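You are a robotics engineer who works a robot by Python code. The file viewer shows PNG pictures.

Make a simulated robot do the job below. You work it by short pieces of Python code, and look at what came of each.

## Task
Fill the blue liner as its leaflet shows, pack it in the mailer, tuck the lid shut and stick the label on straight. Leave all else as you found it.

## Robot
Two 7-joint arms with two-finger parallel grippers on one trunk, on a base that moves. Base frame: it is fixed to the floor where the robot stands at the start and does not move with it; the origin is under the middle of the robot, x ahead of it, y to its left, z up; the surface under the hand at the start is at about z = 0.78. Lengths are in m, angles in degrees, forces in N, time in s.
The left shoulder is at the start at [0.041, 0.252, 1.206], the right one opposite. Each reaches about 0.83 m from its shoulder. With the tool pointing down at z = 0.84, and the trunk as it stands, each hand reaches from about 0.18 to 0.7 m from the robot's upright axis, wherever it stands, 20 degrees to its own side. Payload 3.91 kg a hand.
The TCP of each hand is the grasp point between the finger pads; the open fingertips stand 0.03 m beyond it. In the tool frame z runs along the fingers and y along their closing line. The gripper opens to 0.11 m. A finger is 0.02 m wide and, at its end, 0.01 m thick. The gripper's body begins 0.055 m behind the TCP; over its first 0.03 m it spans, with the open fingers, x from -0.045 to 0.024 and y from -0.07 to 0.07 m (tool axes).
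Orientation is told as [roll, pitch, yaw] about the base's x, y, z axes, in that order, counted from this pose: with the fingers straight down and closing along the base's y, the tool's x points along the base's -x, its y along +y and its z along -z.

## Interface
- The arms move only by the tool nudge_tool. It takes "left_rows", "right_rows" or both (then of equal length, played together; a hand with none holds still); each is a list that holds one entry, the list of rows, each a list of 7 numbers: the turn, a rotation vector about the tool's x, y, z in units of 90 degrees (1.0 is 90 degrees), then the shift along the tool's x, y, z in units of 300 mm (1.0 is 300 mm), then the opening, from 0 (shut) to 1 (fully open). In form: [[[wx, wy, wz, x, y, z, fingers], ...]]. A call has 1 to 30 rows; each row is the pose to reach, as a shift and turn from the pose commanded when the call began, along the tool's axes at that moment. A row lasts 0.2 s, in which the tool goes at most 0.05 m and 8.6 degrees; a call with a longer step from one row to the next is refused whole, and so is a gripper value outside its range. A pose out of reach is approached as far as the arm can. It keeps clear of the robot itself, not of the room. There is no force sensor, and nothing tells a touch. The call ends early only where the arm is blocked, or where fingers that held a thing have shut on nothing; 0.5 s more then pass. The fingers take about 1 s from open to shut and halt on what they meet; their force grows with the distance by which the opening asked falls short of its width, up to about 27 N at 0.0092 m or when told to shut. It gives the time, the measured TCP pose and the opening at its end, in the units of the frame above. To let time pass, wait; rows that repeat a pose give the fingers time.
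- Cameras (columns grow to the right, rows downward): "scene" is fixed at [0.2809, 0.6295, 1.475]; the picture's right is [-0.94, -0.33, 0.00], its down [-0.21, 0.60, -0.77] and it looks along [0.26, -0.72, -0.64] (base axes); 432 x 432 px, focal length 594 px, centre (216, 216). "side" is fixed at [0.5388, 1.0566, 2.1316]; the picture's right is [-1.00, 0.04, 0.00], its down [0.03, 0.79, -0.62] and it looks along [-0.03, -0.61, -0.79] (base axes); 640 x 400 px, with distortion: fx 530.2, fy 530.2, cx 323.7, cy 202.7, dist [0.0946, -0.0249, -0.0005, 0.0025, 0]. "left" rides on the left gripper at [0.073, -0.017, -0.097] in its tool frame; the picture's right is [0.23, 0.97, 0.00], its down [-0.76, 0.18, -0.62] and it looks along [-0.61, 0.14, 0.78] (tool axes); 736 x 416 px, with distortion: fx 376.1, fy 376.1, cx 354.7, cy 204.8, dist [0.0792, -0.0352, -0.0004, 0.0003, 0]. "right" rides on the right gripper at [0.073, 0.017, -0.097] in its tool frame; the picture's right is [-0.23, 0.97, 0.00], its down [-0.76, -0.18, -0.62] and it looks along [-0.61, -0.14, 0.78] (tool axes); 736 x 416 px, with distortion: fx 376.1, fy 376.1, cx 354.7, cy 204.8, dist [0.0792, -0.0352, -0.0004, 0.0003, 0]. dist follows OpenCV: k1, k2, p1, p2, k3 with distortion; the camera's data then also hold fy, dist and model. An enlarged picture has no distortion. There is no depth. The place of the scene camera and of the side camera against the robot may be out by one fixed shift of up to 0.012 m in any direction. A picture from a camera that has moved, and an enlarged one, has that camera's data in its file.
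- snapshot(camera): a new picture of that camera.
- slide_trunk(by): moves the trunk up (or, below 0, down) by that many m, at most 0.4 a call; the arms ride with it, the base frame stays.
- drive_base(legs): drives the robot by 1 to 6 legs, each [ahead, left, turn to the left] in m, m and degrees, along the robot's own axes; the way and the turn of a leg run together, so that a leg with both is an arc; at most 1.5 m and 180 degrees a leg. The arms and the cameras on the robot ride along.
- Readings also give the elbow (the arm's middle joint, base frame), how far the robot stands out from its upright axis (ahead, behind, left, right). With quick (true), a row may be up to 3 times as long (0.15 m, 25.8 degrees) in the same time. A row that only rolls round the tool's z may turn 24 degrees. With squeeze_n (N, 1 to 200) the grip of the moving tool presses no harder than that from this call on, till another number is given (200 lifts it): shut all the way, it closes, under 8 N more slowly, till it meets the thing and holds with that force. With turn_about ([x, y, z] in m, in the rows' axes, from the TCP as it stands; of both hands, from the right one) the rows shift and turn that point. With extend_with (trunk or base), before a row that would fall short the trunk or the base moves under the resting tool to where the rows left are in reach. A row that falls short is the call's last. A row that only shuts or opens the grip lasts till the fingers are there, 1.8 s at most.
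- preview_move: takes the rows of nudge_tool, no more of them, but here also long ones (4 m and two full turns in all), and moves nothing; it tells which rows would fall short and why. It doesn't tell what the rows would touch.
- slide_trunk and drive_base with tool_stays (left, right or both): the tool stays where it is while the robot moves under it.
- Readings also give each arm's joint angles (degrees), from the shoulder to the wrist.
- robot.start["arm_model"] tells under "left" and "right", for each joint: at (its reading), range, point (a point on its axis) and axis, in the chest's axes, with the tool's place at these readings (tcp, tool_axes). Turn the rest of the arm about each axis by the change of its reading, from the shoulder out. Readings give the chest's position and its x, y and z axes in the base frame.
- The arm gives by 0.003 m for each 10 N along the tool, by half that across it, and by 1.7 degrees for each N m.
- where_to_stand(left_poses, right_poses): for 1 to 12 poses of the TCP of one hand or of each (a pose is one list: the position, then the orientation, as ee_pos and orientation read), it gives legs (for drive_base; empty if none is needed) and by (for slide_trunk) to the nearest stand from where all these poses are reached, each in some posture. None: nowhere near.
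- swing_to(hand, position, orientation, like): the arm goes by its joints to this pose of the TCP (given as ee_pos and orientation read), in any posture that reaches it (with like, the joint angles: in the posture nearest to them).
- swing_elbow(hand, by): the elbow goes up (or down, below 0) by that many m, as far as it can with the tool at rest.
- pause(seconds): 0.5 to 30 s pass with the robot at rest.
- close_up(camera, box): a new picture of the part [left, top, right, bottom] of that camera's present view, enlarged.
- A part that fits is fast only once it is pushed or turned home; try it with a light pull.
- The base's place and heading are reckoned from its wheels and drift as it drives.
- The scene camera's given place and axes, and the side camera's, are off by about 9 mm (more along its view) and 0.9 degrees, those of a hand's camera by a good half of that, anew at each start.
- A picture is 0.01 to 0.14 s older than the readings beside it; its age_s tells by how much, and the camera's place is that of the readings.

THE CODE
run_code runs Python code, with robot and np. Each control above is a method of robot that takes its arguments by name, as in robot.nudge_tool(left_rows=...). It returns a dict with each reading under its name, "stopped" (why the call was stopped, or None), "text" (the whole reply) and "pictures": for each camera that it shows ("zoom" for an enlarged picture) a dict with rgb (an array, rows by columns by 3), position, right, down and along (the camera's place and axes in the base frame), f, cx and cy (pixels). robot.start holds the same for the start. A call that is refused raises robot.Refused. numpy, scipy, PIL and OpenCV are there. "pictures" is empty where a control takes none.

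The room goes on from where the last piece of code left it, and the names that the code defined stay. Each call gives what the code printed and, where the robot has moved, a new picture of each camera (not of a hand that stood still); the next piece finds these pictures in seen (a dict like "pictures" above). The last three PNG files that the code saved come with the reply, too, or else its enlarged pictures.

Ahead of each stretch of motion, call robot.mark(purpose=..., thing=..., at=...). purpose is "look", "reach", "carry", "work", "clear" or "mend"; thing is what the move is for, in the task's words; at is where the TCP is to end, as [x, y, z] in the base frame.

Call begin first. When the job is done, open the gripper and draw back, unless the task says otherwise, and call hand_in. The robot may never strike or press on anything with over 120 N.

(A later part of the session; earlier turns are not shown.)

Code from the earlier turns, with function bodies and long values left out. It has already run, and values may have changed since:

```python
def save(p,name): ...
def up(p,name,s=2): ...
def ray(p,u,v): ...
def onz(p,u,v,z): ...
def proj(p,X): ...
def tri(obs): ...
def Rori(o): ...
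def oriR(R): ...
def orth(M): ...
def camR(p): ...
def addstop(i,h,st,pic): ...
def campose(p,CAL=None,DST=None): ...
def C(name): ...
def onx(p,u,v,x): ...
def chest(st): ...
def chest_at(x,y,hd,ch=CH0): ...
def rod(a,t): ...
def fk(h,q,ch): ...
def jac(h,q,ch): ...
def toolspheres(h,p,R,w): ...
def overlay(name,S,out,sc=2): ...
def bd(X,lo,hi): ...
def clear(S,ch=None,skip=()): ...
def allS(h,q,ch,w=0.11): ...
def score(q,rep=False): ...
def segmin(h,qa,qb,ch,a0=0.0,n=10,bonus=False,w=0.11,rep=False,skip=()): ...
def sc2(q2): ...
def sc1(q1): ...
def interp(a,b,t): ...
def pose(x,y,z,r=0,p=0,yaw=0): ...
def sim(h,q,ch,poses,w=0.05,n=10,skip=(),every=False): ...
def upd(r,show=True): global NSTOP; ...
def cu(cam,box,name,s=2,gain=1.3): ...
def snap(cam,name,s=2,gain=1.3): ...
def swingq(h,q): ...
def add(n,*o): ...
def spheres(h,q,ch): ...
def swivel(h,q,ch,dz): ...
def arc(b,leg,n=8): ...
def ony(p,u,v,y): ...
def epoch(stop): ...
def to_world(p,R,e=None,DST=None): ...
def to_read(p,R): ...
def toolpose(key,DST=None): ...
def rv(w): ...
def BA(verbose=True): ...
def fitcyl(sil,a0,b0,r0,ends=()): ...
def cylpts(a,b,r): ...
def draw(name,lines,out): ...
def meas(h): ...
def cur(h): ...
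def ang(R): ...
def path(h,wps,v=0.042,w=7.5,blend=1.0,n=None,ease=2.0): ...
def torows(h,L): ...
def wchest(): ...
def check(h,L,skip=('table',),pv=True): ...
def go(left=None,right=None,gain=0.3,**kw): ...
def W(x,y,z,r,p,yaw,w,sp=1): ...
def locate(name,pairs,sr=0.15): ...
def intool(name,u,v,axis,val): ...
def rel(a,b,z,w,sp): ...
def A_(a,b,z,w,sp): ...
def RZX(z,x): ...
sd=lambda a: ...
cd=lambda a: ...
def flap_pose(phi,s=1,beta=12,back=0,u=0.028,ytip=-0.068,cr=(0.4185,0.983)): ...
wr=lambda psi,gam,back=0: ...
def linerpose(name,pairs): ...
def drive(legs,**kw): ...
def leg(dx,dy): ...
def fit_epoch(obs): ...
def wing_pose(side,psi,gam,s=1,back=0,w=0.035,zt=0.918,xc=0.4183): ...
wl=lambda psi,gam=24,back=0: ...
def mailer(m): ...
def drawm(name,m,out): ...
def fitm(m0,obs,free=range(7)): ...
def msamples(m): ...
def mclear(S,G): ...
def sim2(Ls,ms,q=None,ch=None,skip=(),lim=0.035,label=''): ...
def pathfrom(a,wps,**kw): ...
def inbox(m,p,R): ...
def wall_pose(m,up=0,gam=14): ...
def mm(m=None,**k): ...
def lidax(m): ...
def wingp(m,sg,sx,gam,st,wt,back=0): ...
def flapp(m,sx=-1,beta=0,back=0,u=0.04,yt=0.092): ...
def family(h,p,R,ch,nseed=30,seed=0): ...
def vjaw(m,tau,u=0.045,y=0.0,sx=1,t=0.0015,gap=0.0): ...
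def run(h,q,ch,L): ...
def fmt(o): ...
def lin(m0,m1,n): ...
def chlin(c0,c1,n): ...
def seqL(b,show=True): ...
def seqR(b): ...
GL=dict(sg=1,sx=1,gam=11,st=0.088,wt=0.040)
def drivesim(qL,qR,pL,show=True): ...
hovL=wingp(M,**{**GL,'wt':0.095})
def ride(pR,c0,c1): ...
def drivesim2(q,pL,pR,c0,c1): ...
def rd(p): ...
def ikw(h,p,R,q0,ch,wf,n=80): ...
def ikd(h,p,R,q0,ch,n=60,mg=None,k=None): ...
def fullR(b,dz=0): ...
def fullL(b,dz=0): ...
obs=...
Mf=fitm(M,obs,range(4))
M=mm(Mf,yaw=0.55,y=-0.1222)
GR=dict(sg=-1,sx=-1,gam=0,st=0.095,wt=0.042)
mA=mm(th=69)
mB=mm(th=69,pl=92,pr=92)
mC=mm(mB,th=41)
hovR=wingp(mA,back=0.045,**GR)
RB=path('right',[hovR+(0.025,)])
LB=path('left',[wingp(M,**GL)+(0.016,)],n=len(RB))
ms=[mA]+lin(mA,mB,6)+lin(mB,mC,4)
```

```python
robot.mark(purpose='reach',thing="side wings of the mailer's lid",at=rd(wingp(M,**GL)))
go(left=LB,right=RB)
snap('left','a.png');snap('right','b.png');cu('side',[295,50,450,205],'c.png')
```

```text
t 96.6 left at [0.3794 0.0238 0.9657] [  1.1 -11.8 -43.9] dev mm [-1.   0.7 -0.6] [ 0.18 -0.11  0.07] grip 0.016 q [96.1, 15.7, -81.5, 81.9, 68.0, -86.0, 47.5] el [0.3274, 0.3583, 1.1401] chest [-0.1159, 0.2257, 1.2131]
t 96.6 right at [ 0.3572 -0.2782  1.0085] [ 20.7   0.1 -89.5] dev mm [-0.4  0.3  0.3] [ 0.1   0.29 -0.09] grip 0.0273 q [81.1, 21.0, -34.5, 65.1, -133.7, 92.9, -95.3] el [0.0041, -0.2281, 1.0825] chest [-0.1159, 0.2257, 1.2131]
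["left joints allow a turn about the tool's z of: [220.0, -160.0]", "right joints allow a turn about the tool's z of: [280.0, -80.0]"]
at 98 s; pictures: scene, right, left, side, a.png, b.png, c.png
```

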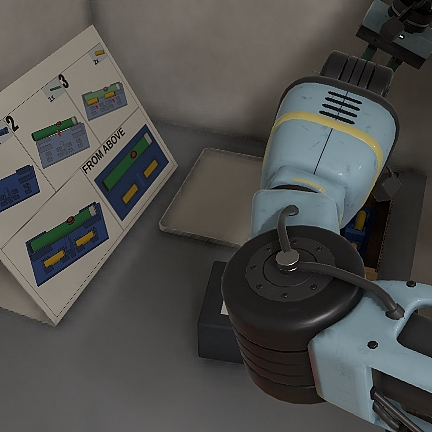

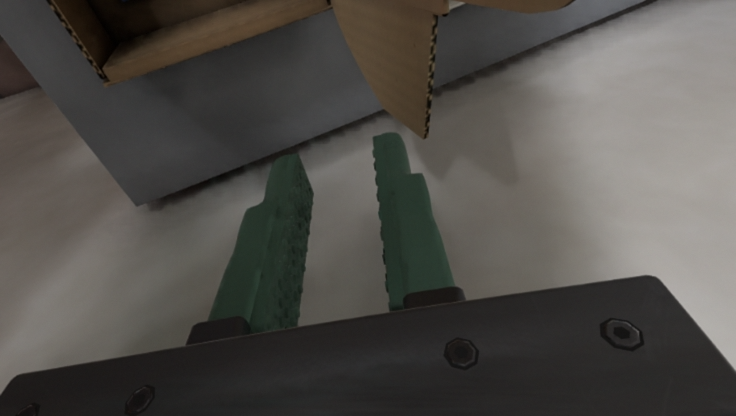

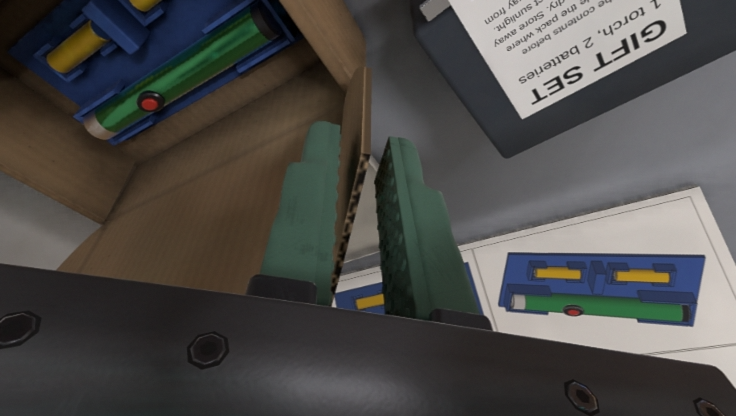

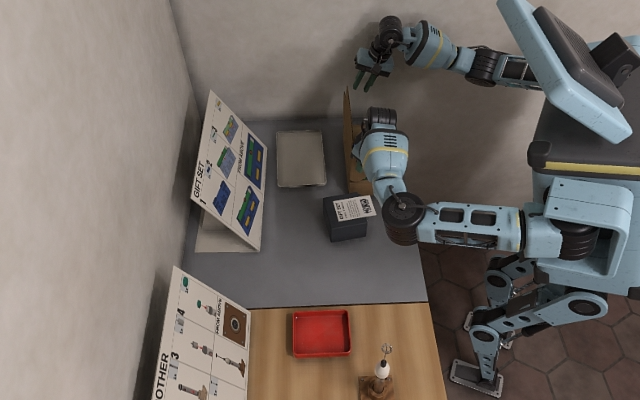

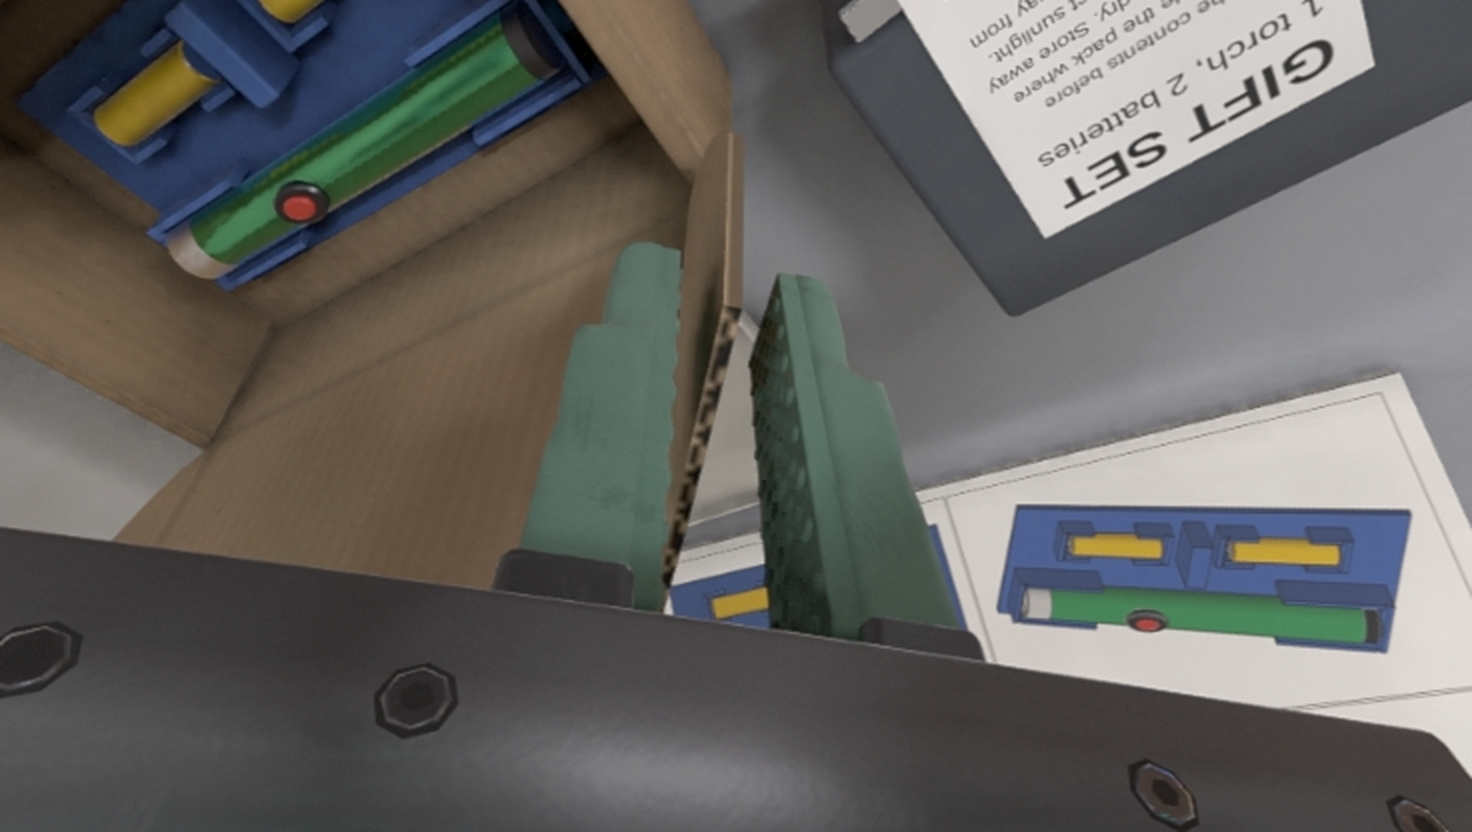

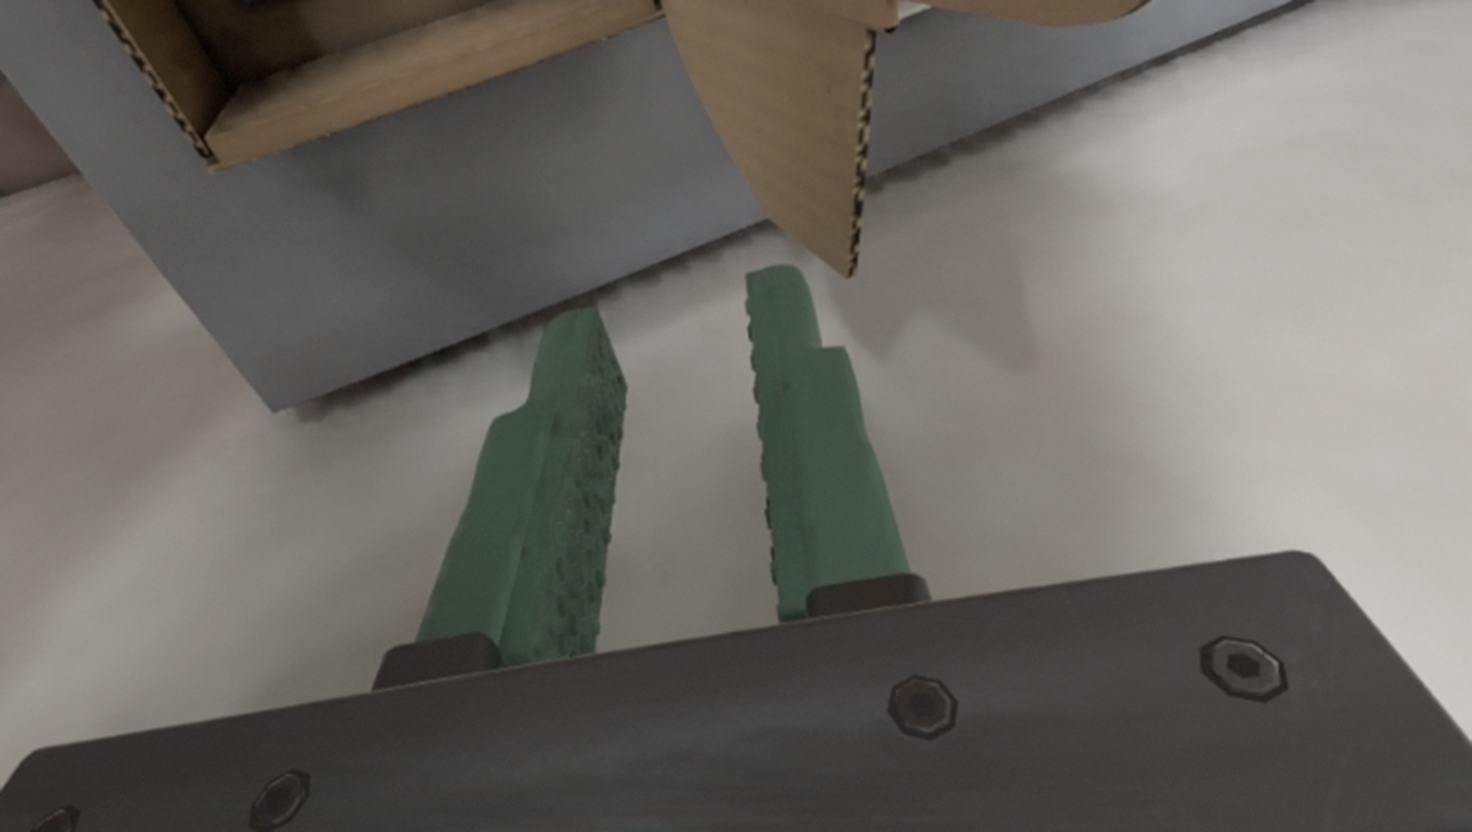

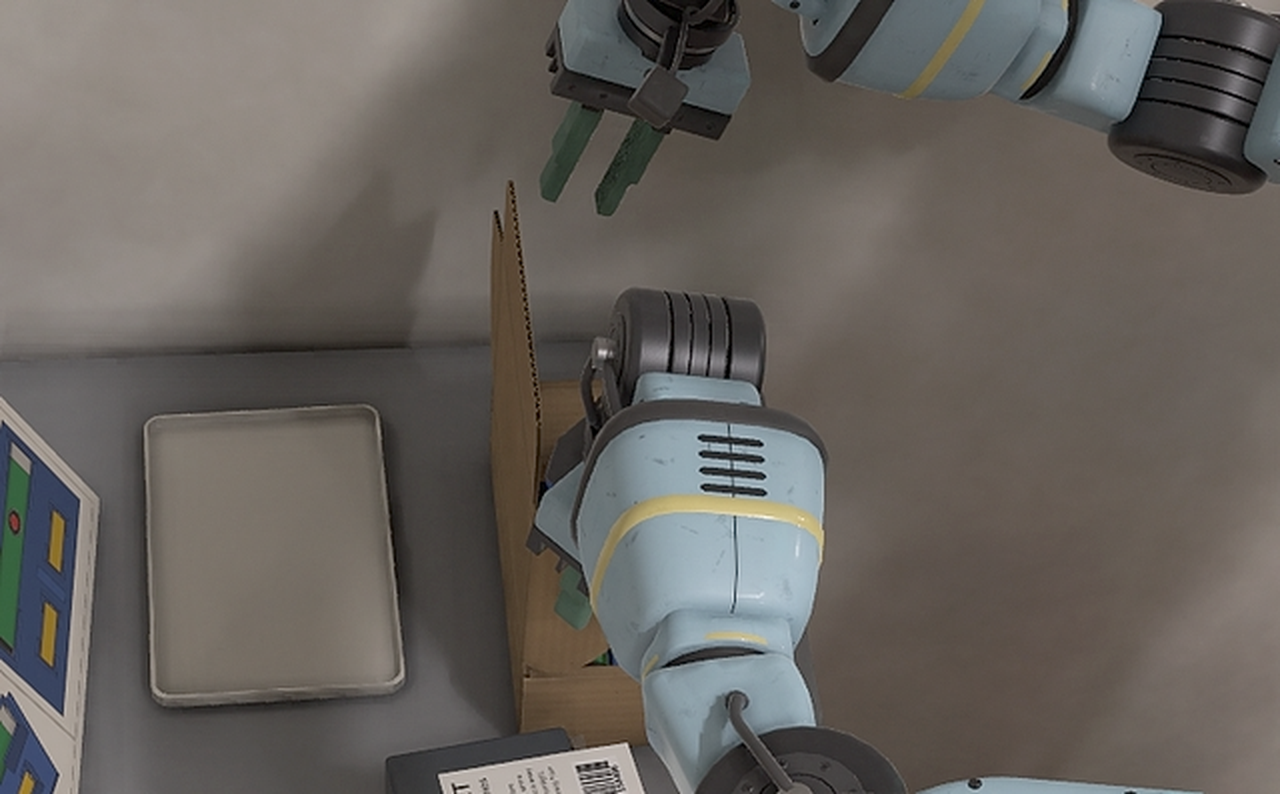

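```python
def sm(m0,m1,n):
    t=np.arange(1,n+1)/n;t=0.5*t+0.5*(3*t**2-2*t**3);return [m0+(m1-m0)*x for x in t]
robot.mark(purpose='work',thing="mailer's lid",at=rd(wingp(mA,**GL)))
go(left=[cur('left')+(0.0,)],squeeze_n=14,gain=0)
go(left=[wingp(m,**GL)+(0.0,) for m in sm(M,mA,5)])
snap('left','a.png');snap('right','b.png');cu('side',[295,50,450,205],'c.png')
drawm('a',mA,'a2.png');drawm('b',mA,'b2.png');drawm('c',mA,'c2.png')
```

```text
t 99.0 left at [0.3797 0.024  0.9651] [  0.9 -12.  -43.9] dev mm [-0.4  0.7 -1. ] [-0.07 -0.06  0.05] grip 0.0024 q [96.0, 15.8, -81.5, 81.9, 68.0, -85.9, 47.5] el [0.3274, 0.3583, 1.1401] chest [-0.1157, 0.2255, 1.2131]
["left joints allow a turn about the tool's z of: [220.0, -160.0]"]
t 100.5 left at [0.3436 0.0238 0.9491] [ 15.7 -25.9 -48.7] dev mm [0.5 1.  1.7] [-0.58  0.01  0.01] grip 0.0027 q [96.5, 14.6, -91.7, 96.6, 48.0, -88.5, 65.1] el [0.3242, 0.3495, 1.1372] chest [-0.1155, 0.2256, 1.2128]
["left joints allow a turn about the tool's z of: [260.0, -160.0]"]
at 100 s; pictures: scene, left, side, a2.png, b2.png, c2.png
```

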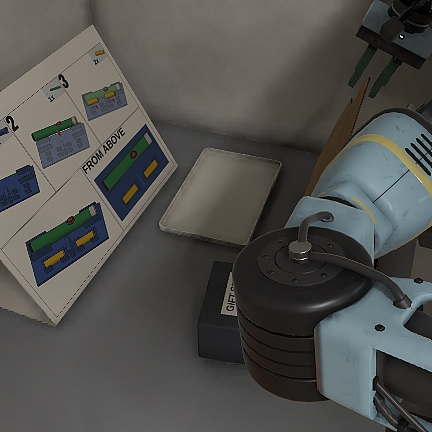

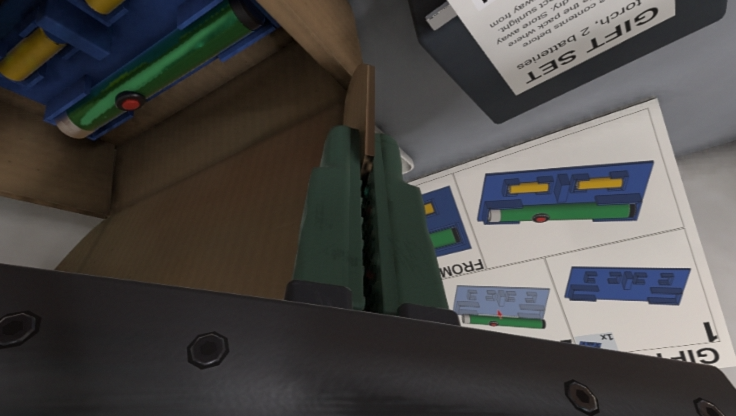

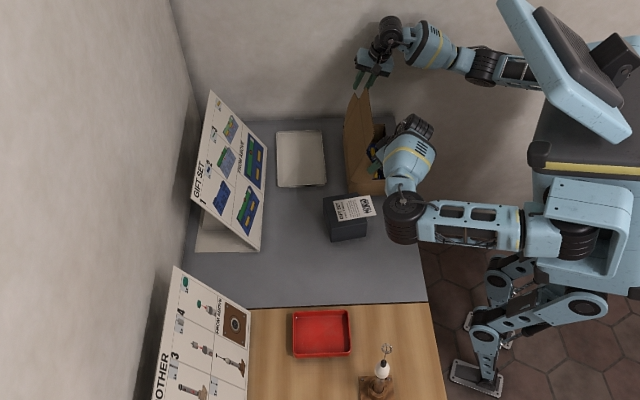

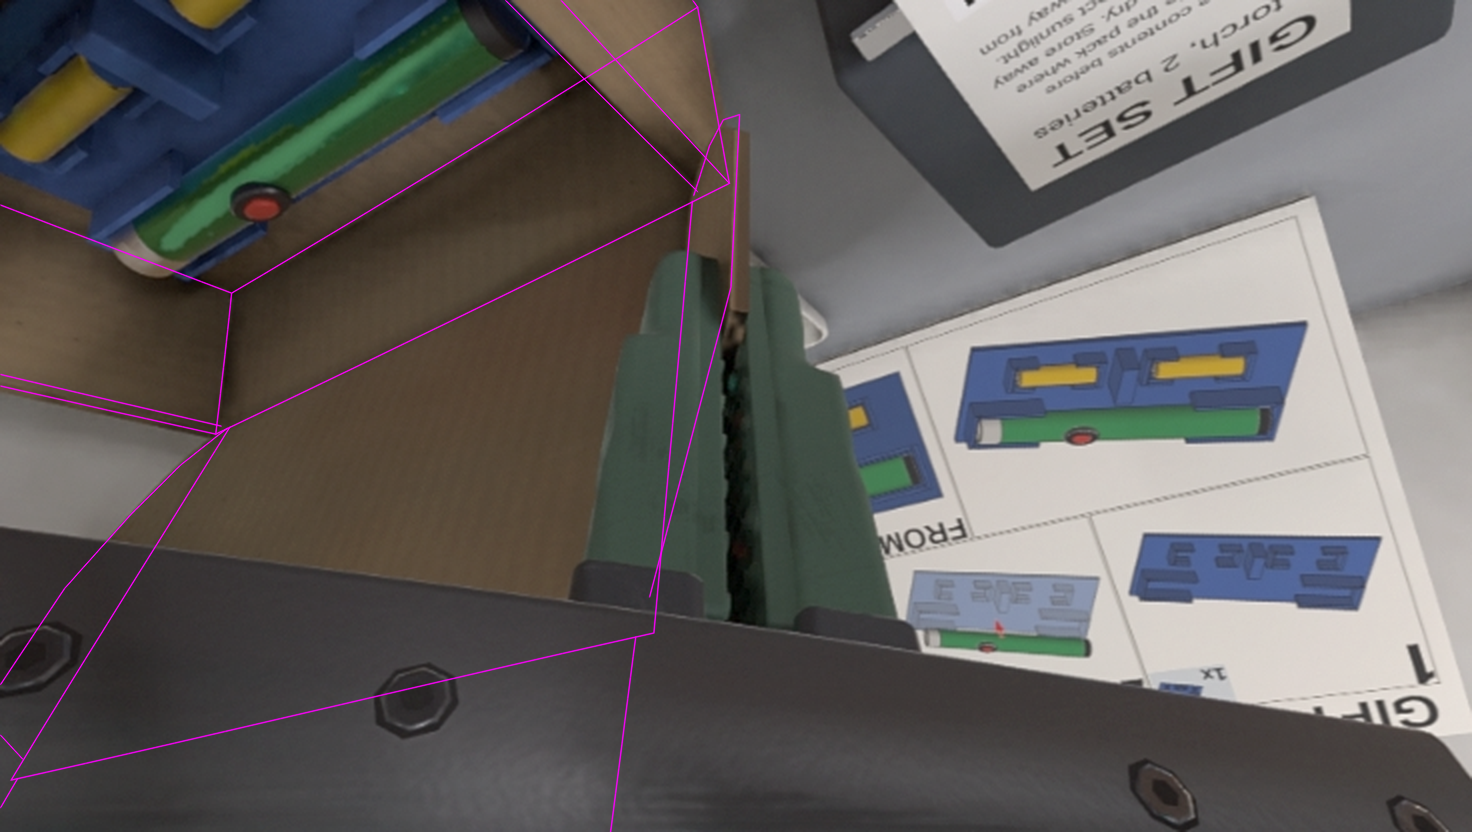

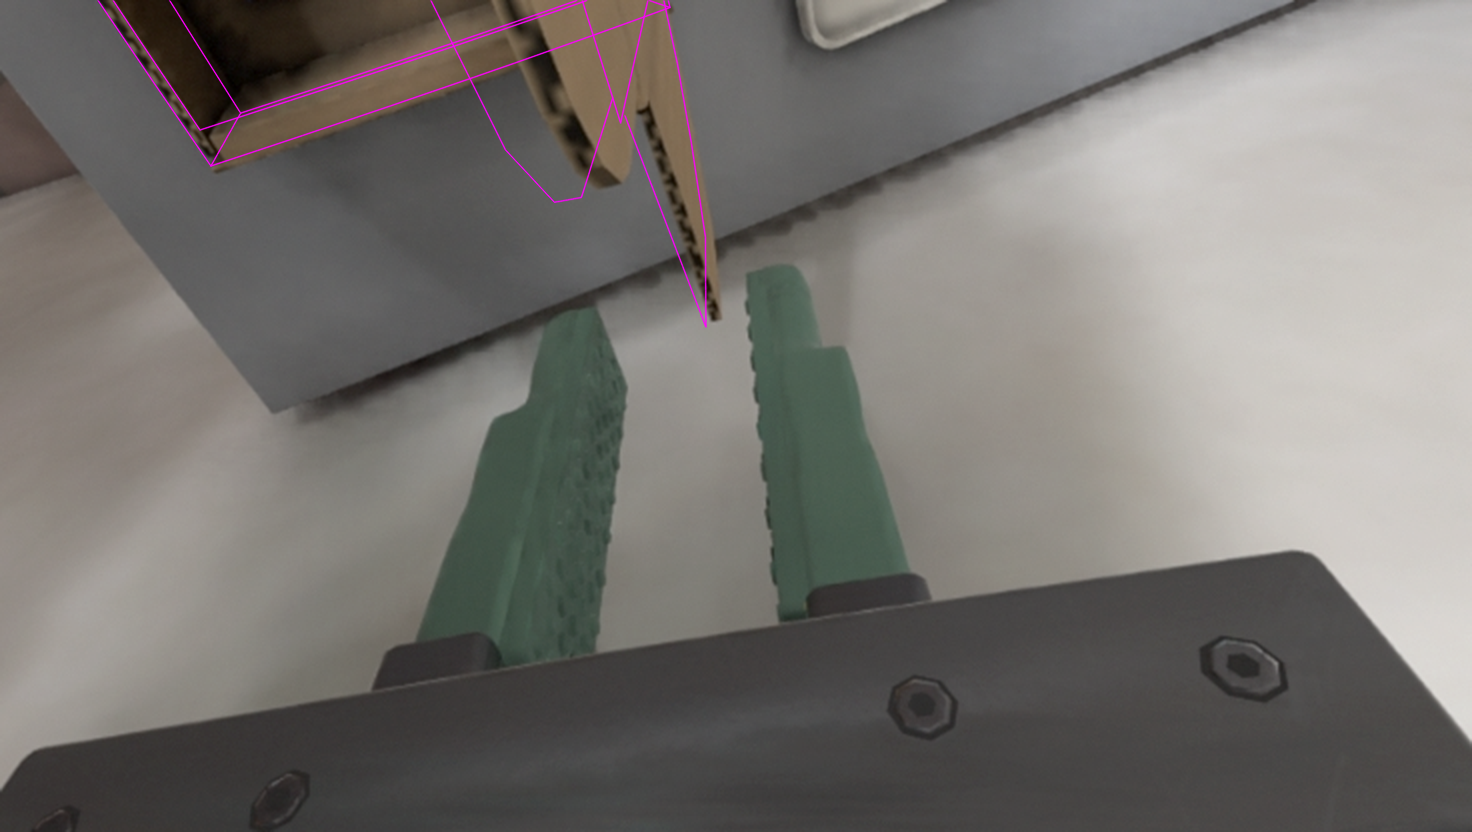

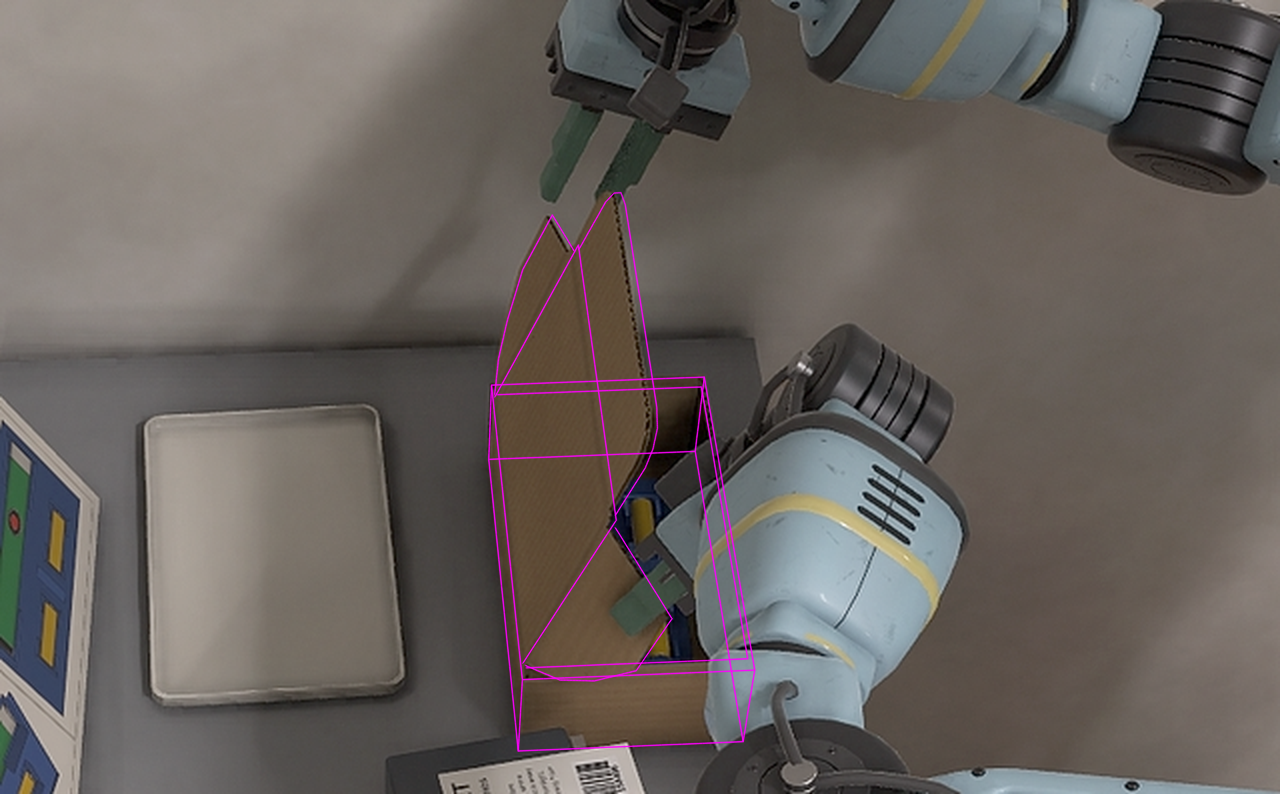

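```python
obs=[('b','wRt',714,320),('b','wRr',642,110),('b','FRt',214,171),('a','BRt',216,437),('a','wLt',738,311),('a','wLc',738,130),('c','wRt',549,216),('c','wLr',611,529),('c','BLt',524,678)]
mf=fitm(mA,obs,range(5))
print(intool('b',714,320,1,0.0),intool('a',738,311,1,0.0),intool('a',738,130,1,0.0))
K=mailer(mA);p,R=wingp(mA,**GL);print(R.T@(K['wLt']-p),R.T@(K['wLc']-p))
mR=mm(mf,pl=45.7)
robot.mark(purpose='reach',thing="right wing of the mailer's lid",at=rd(wingp(mR,**GR)))
if abs(mf[3]-70)<2 and np.linalg.norm(mf[:2]-M[:2])<0.004:
    go(right=path('right',[wingp(mR,**GR)+(0.016,0.7)]))
snap('right','b.png');cu('side',[295,50,450,205],'c.png')
drawm('b',mR,'b2.png');drawm('c',mR,'c2.png')
```

```text
res [ 3.  6.  2.  2. -3. -4. -1. -3. -1. -5.  3. -4. -1. -2. -2. -3. -2.  1.] 
mailer [ 0.4173 -0.1226  0.454  70.4895 46.1101  0.      0.    ]
[-0.0287  0.      0.0799] [0.0123 0.     0.0093] [0.0193 0.     0.0684]
[ 0.0163 -0.      0.007 ] [ 0.0256 -0.      0.0546]
t 101.5 right at [ 0.377  -0.2781  0.9669] [ 19.7  -0.3 -89.4] dev mm [ 0.2  0.5 -0.5] [-0.29 -0.21  0.13] grip 0.0169 q [81.6, 17.8, -37.1, 55.9, -135.0, 86.6, -98.1] el [0.02, -0.2181, 1.0822] chest [-0.1156, 0.2256, 1.2128]
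["right joints allow a turn about the tool's z of: [280.0, -80.0]"]
at 102 s; pictures: scene, right, side, c.png, b2.png, c2.png
```

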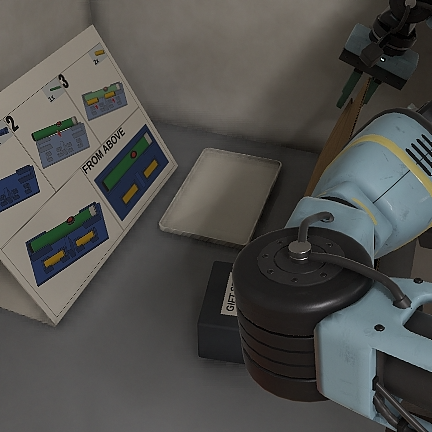

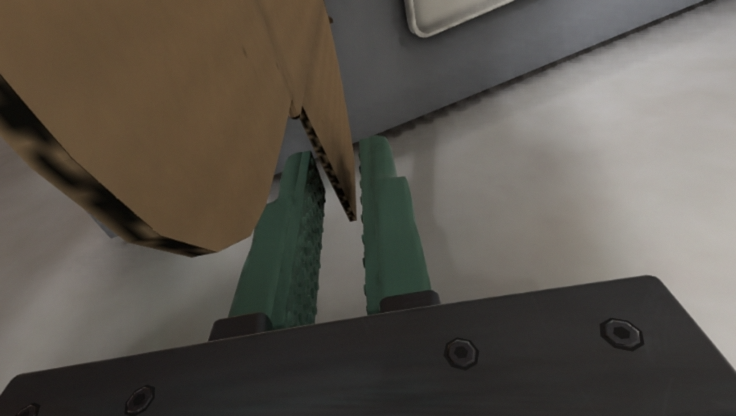

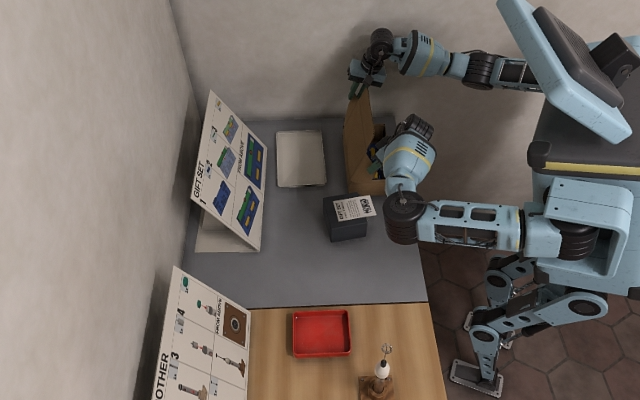

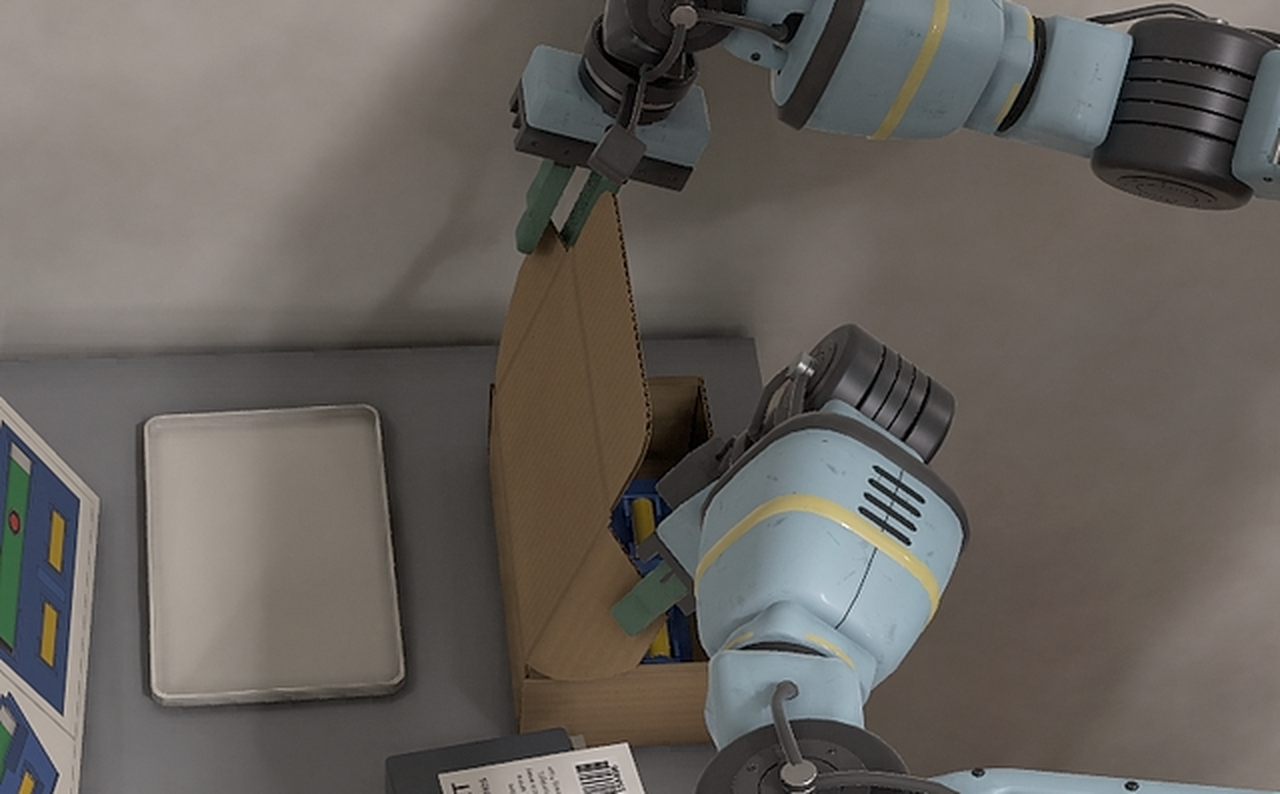

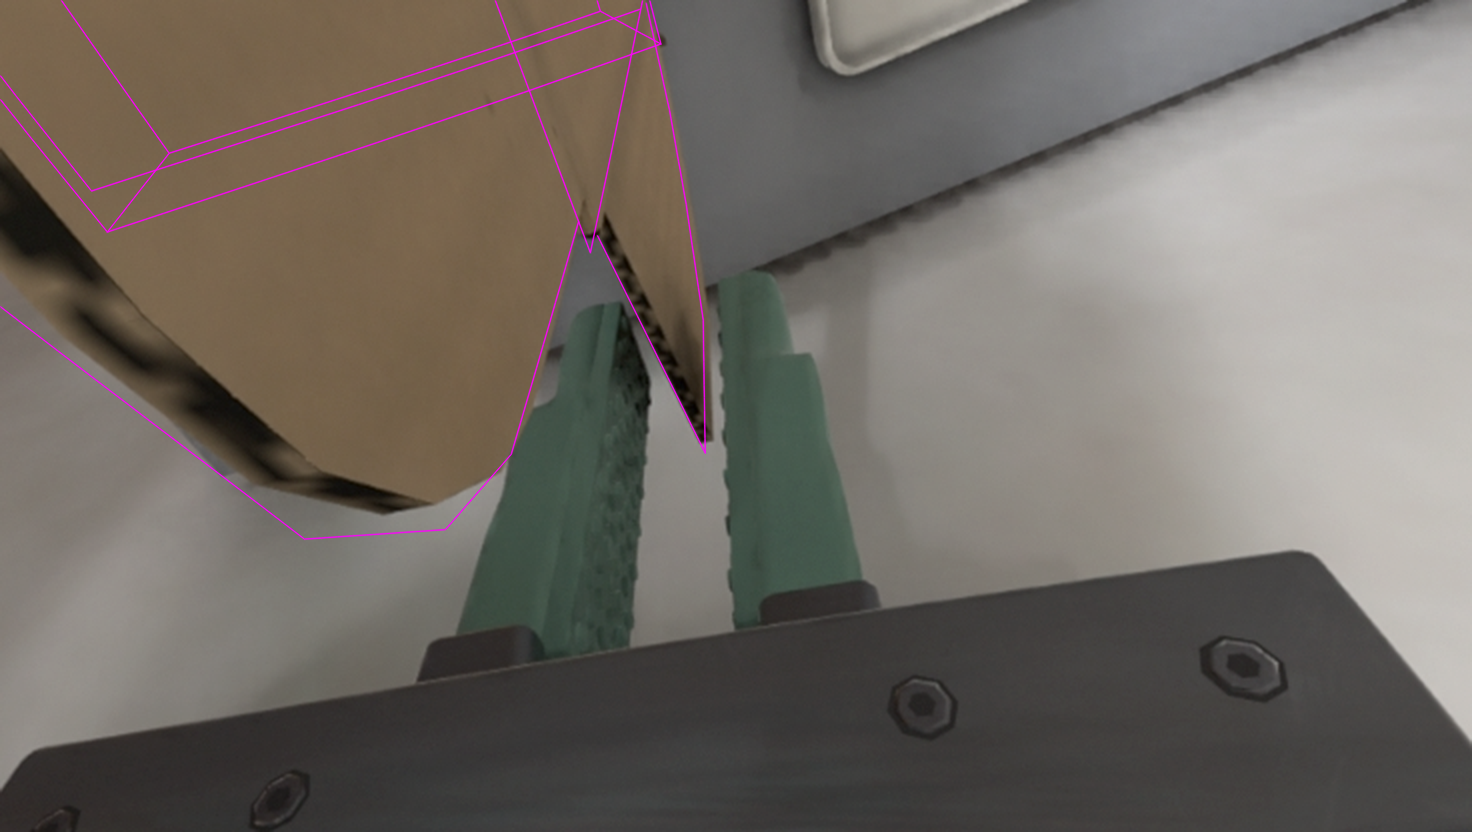

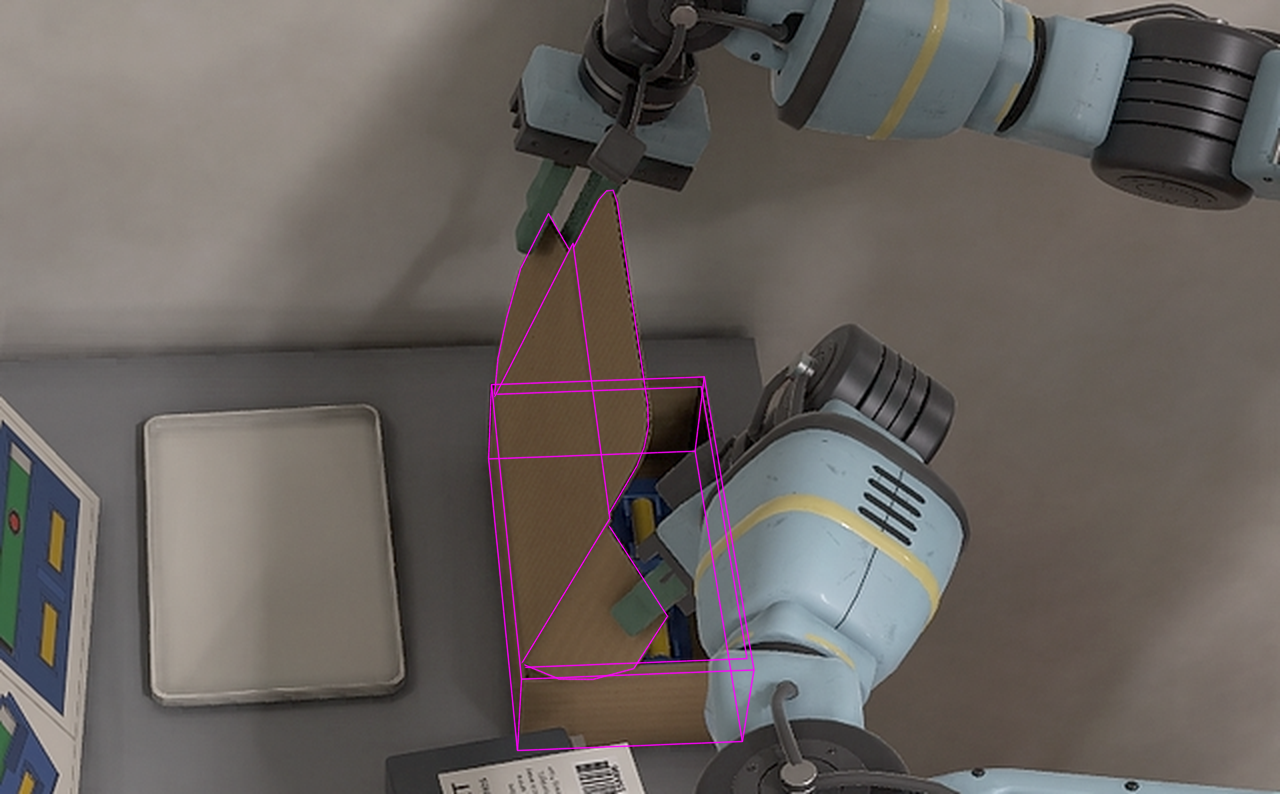

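```python
def wframe(m,sg): return wingp(m,sg,1,0,0,0)
def attach(F,T): return F[1].T@(T[0]-F[0]),F[1].T@T[1]
def carry(F,A): return F[0]+F[1]@A[0],F[1]@A[1]
def trap(m0,m1,n,e=2):
    tt=np.linspace(0,n,n*50+1);v=np.minimum(1,np.minimum(tt,n-tt)/e);s=np.cumsum(v);s/=s[-1]
    return [m0+(m1-m0)*s[i*50] for i in range(1,n+1)]
dR=np.array([0,0.0012,0,0,0,0,0])
AL=attach(wframe(mR,1),cur('left'));AR=attach(wframe(mR+dR,-1),cur('right'))
def both(ms,w=0.0): return dict(left=[carry(wframe(m,1),AL)+(w,) for m in ms],right=[carry(wframe(m+dR,-1),AR)+(w,) for m in ms])
mB=mm(mR,pl=92,pr=92);ms=trap(mR,mB,13)
robot.mark(purpose='work',thing="side wings of the mailer's lid",at=rd(both([mB])['right'][0]))
go(right=[cur('right')+(0.0,)],squeeze_n=14,gain=0)
go(**both(ms))
snap('left','a.png');snap('right','b.png');cu('side',[295,50,450,205],'c.png')
drawm('a',mB,'a2.png');drawm('b',mB+dR,'b2.png');drawm('c',mB,'c2.png')
```

```text
t 102.5 right at [ 0.377  -0.2773  0.9673] [ 19.6  -0.3 -89.4] dev mm [0.2 1.2 0.1] [-0.18 -0.05  0.13] grip 0.002 q [81.6, 17.8, -37.1, 55.9, -134.9, 86.7, -98.2] el [0.02, -0.2181, 1.0822] chest [-0.1153, 0.2265, 1.2132]
["right joints allow a turn about the tool's z of: [280.0, -80.0]"]
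t 105.6 left at [ 0.3321 -0.0112  0.9442] [  0.  -31.7   2.9] dev mm [0.4 1.9 0.4] [-0.15 -0.07  0.11] grip 0.0027 q [89.8, 2.2, -84.6, 82.7, 40.4, -101.4, 104.8] el [0.2917, 0.2869, 1.105] chest [-0.1157, 0.2265, 1.2148]
t 105.6 right at [ 0.3363 -0.2356  0.9547] [ -0.5  19.4 177.9] dev mm [ 0.4 -1.4  1.9] [-0.11  0.07 -0.54] grip 0.0025 q [70.4, 20.0, -32.3, 76.2, -139.4, 94.1, 2.0] el [-0.0164, -0.2131, 1.0331] chest [-0.1157, 0.2265, 1.2148]
["left joints allow a turn about the tool's z of: [290.0, -100.0]", "right joints allow a turn about the tool's z of: [180.0, -190.0]"]
at 106 s; pictures: scene, right, left, side, a2.png, b2.png, c2.png
```

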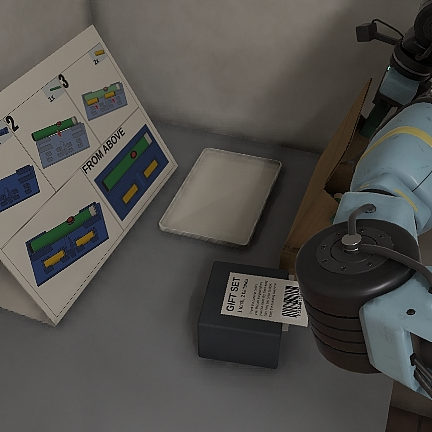

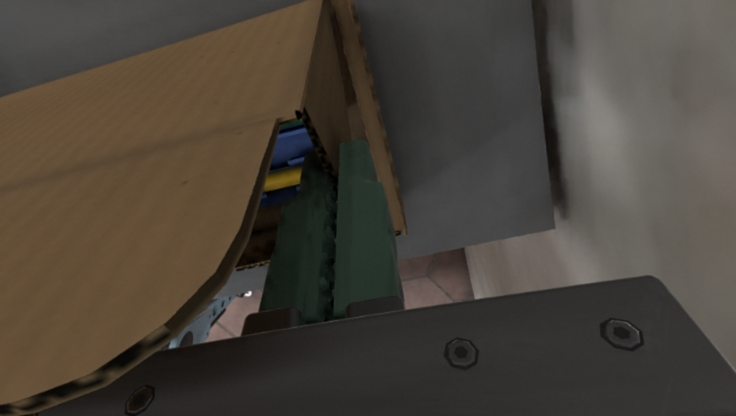

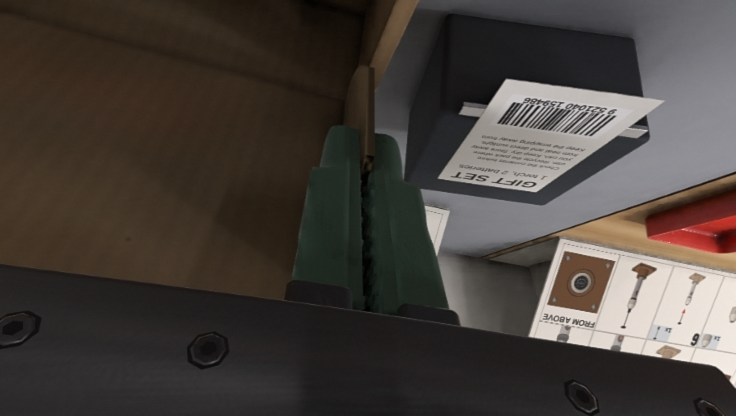

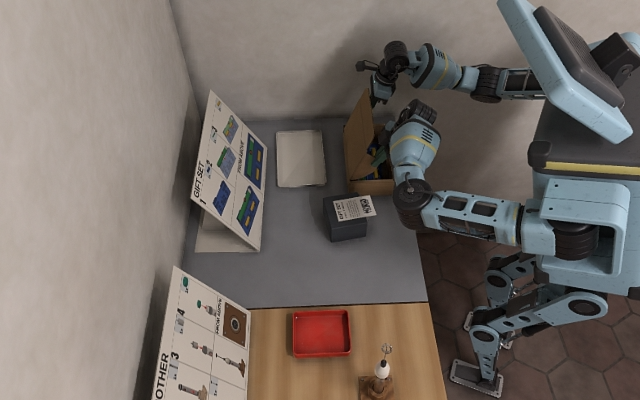

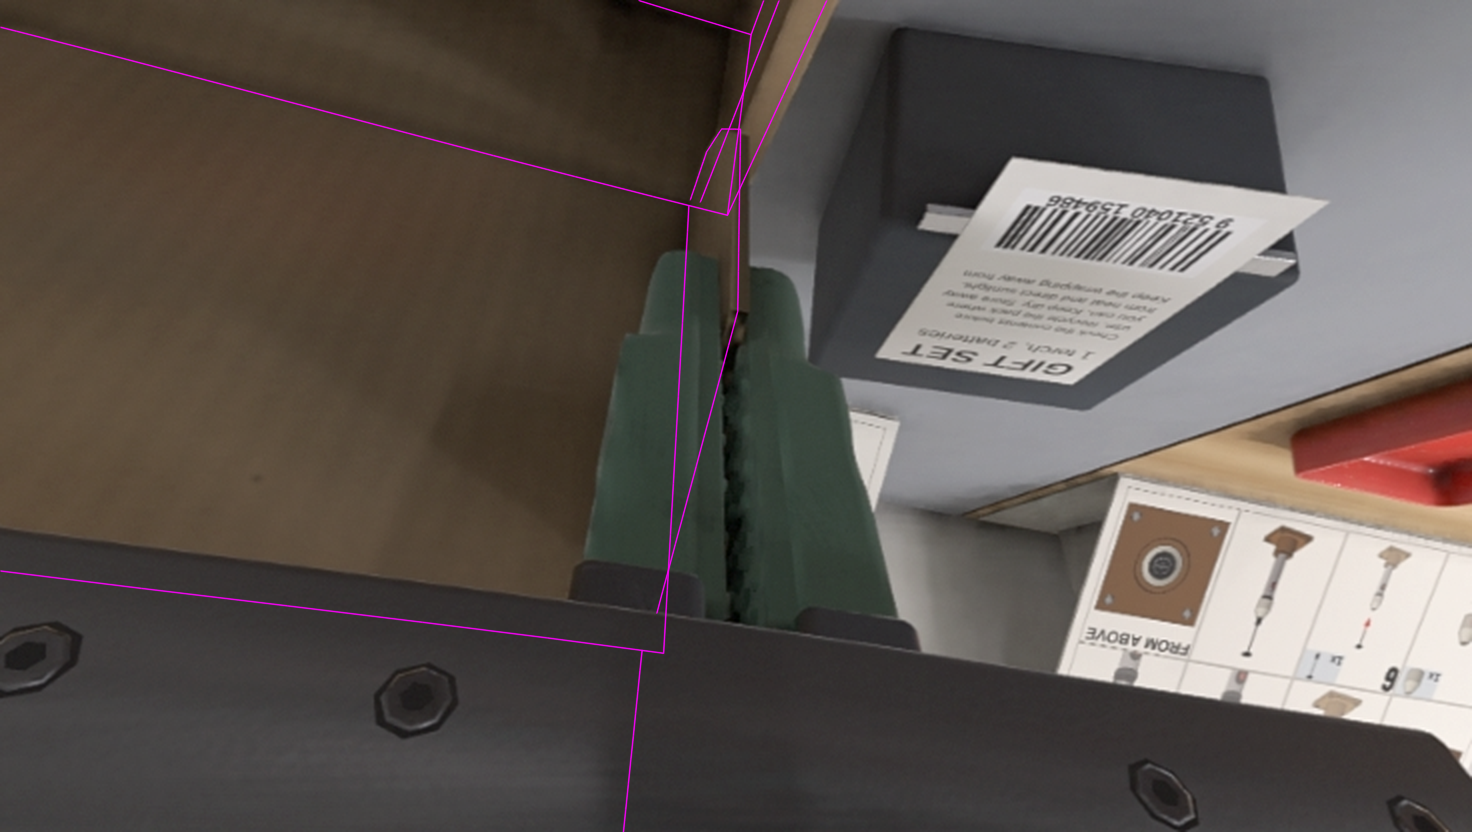

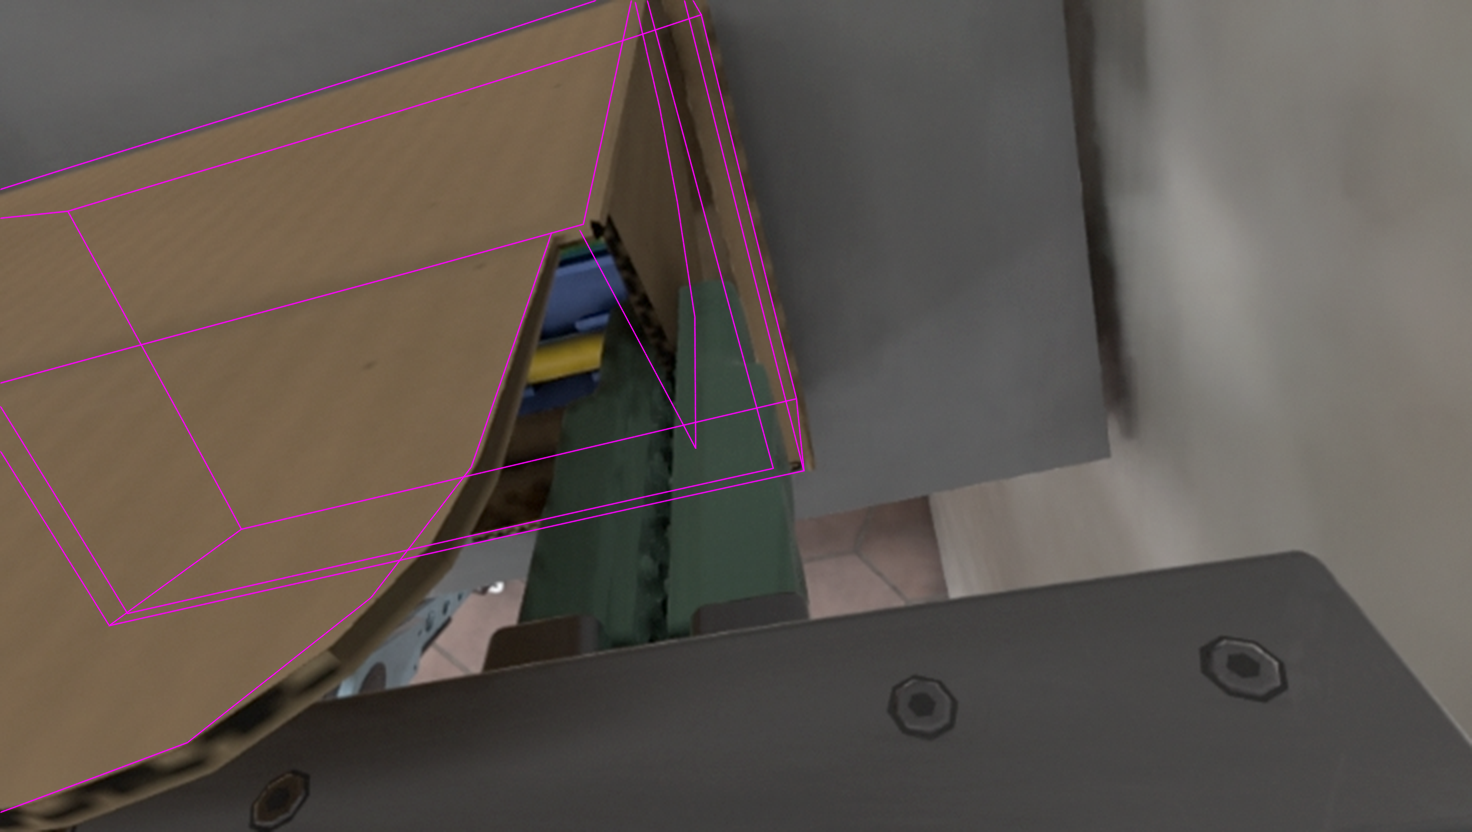

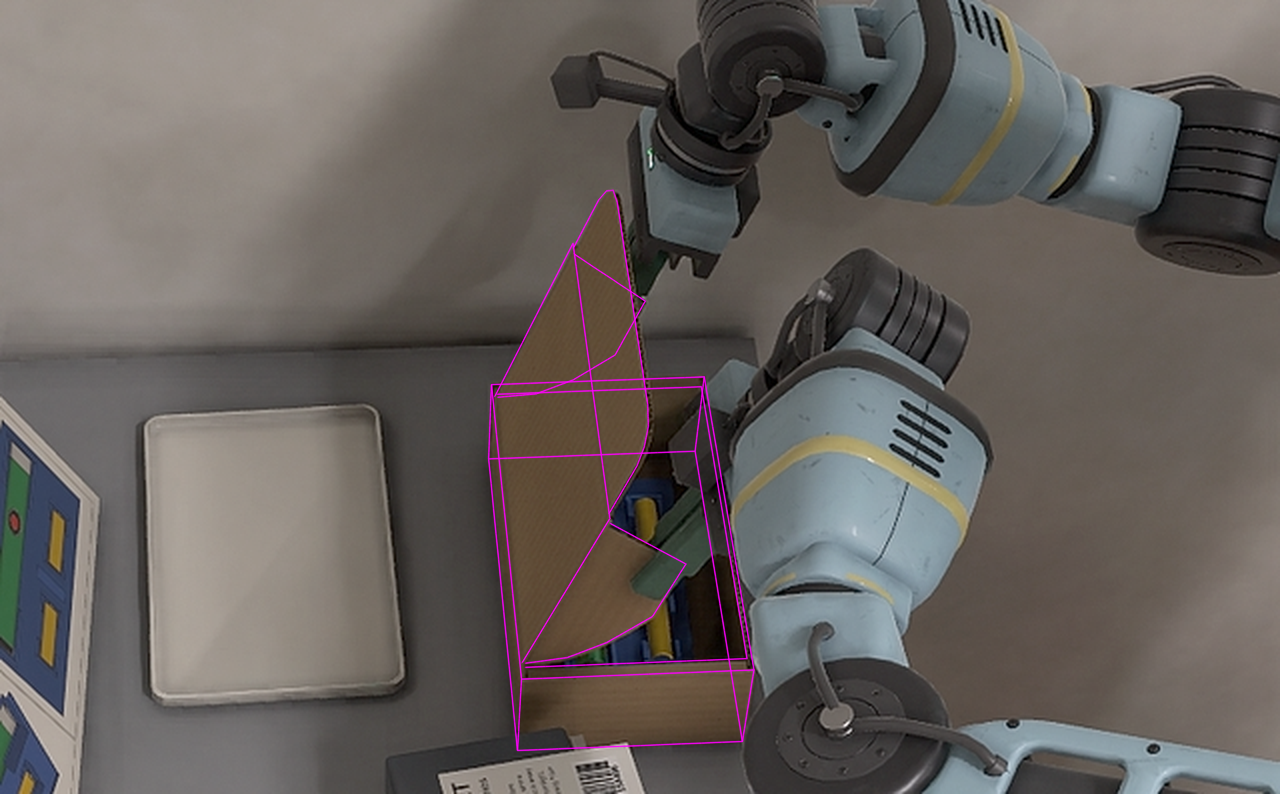

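```python
AL=attach(wframe(mB,1),cur('left'));AR=attach(wframe(mB+dR,-1),cur('right'))
mC=mm(mB,th=40);ms=trap(mB,mC,8)
robot.mark(purpose='work',thing="mailer's lid",at=rd(both([mC])['right'][0]))
go(**both(ms))
snap('left','a.png');snap('right','b.png');cu('side',[320,80,440,200],'c.png')
drawm('a',mC,'a2.png');drawm('b',mC+dR,'b2.png');drawm('c',mC,'c2.png')
```

```text
t 107.8 left at [ 0.296  -0.0112  0.8877] [ -2.8 -62.3   5.1] dev mm [ 0.3  1.6 -0.2] [-0.17 -0.18  0.08] grip 0.0025 q [85.0, -6.6, -105.9, 80.2, 15.7, -108.5, 121.4] el [0.2494, 0.2526, 1.0711] chest [-0.1158, 0.2266, 1.2149]
t 107.8 right at [ 0.2943 -0.2353  0.8979] [ -2.7  50.2 176.5] dev mm [-0.4 -0.3  0.5] [ 0.23 -0.39 -0.43] grip 0.0025 q [42.0, 29.2, -22.5, 97.8, -142.0, 57.5, 0.4] el [-0.1496, -0.2089, 0.948] chest [-0.1158, 0.2266, 1.2149]
["left joints allow a turn about the tool's z of: [130.0, -90.0]", "right joints allow a turn about the tool's z of: [210.0, -260.0]"]
at 108 s; pictures: scene, right, left, side, a2.png, b2.png, c2.png
```

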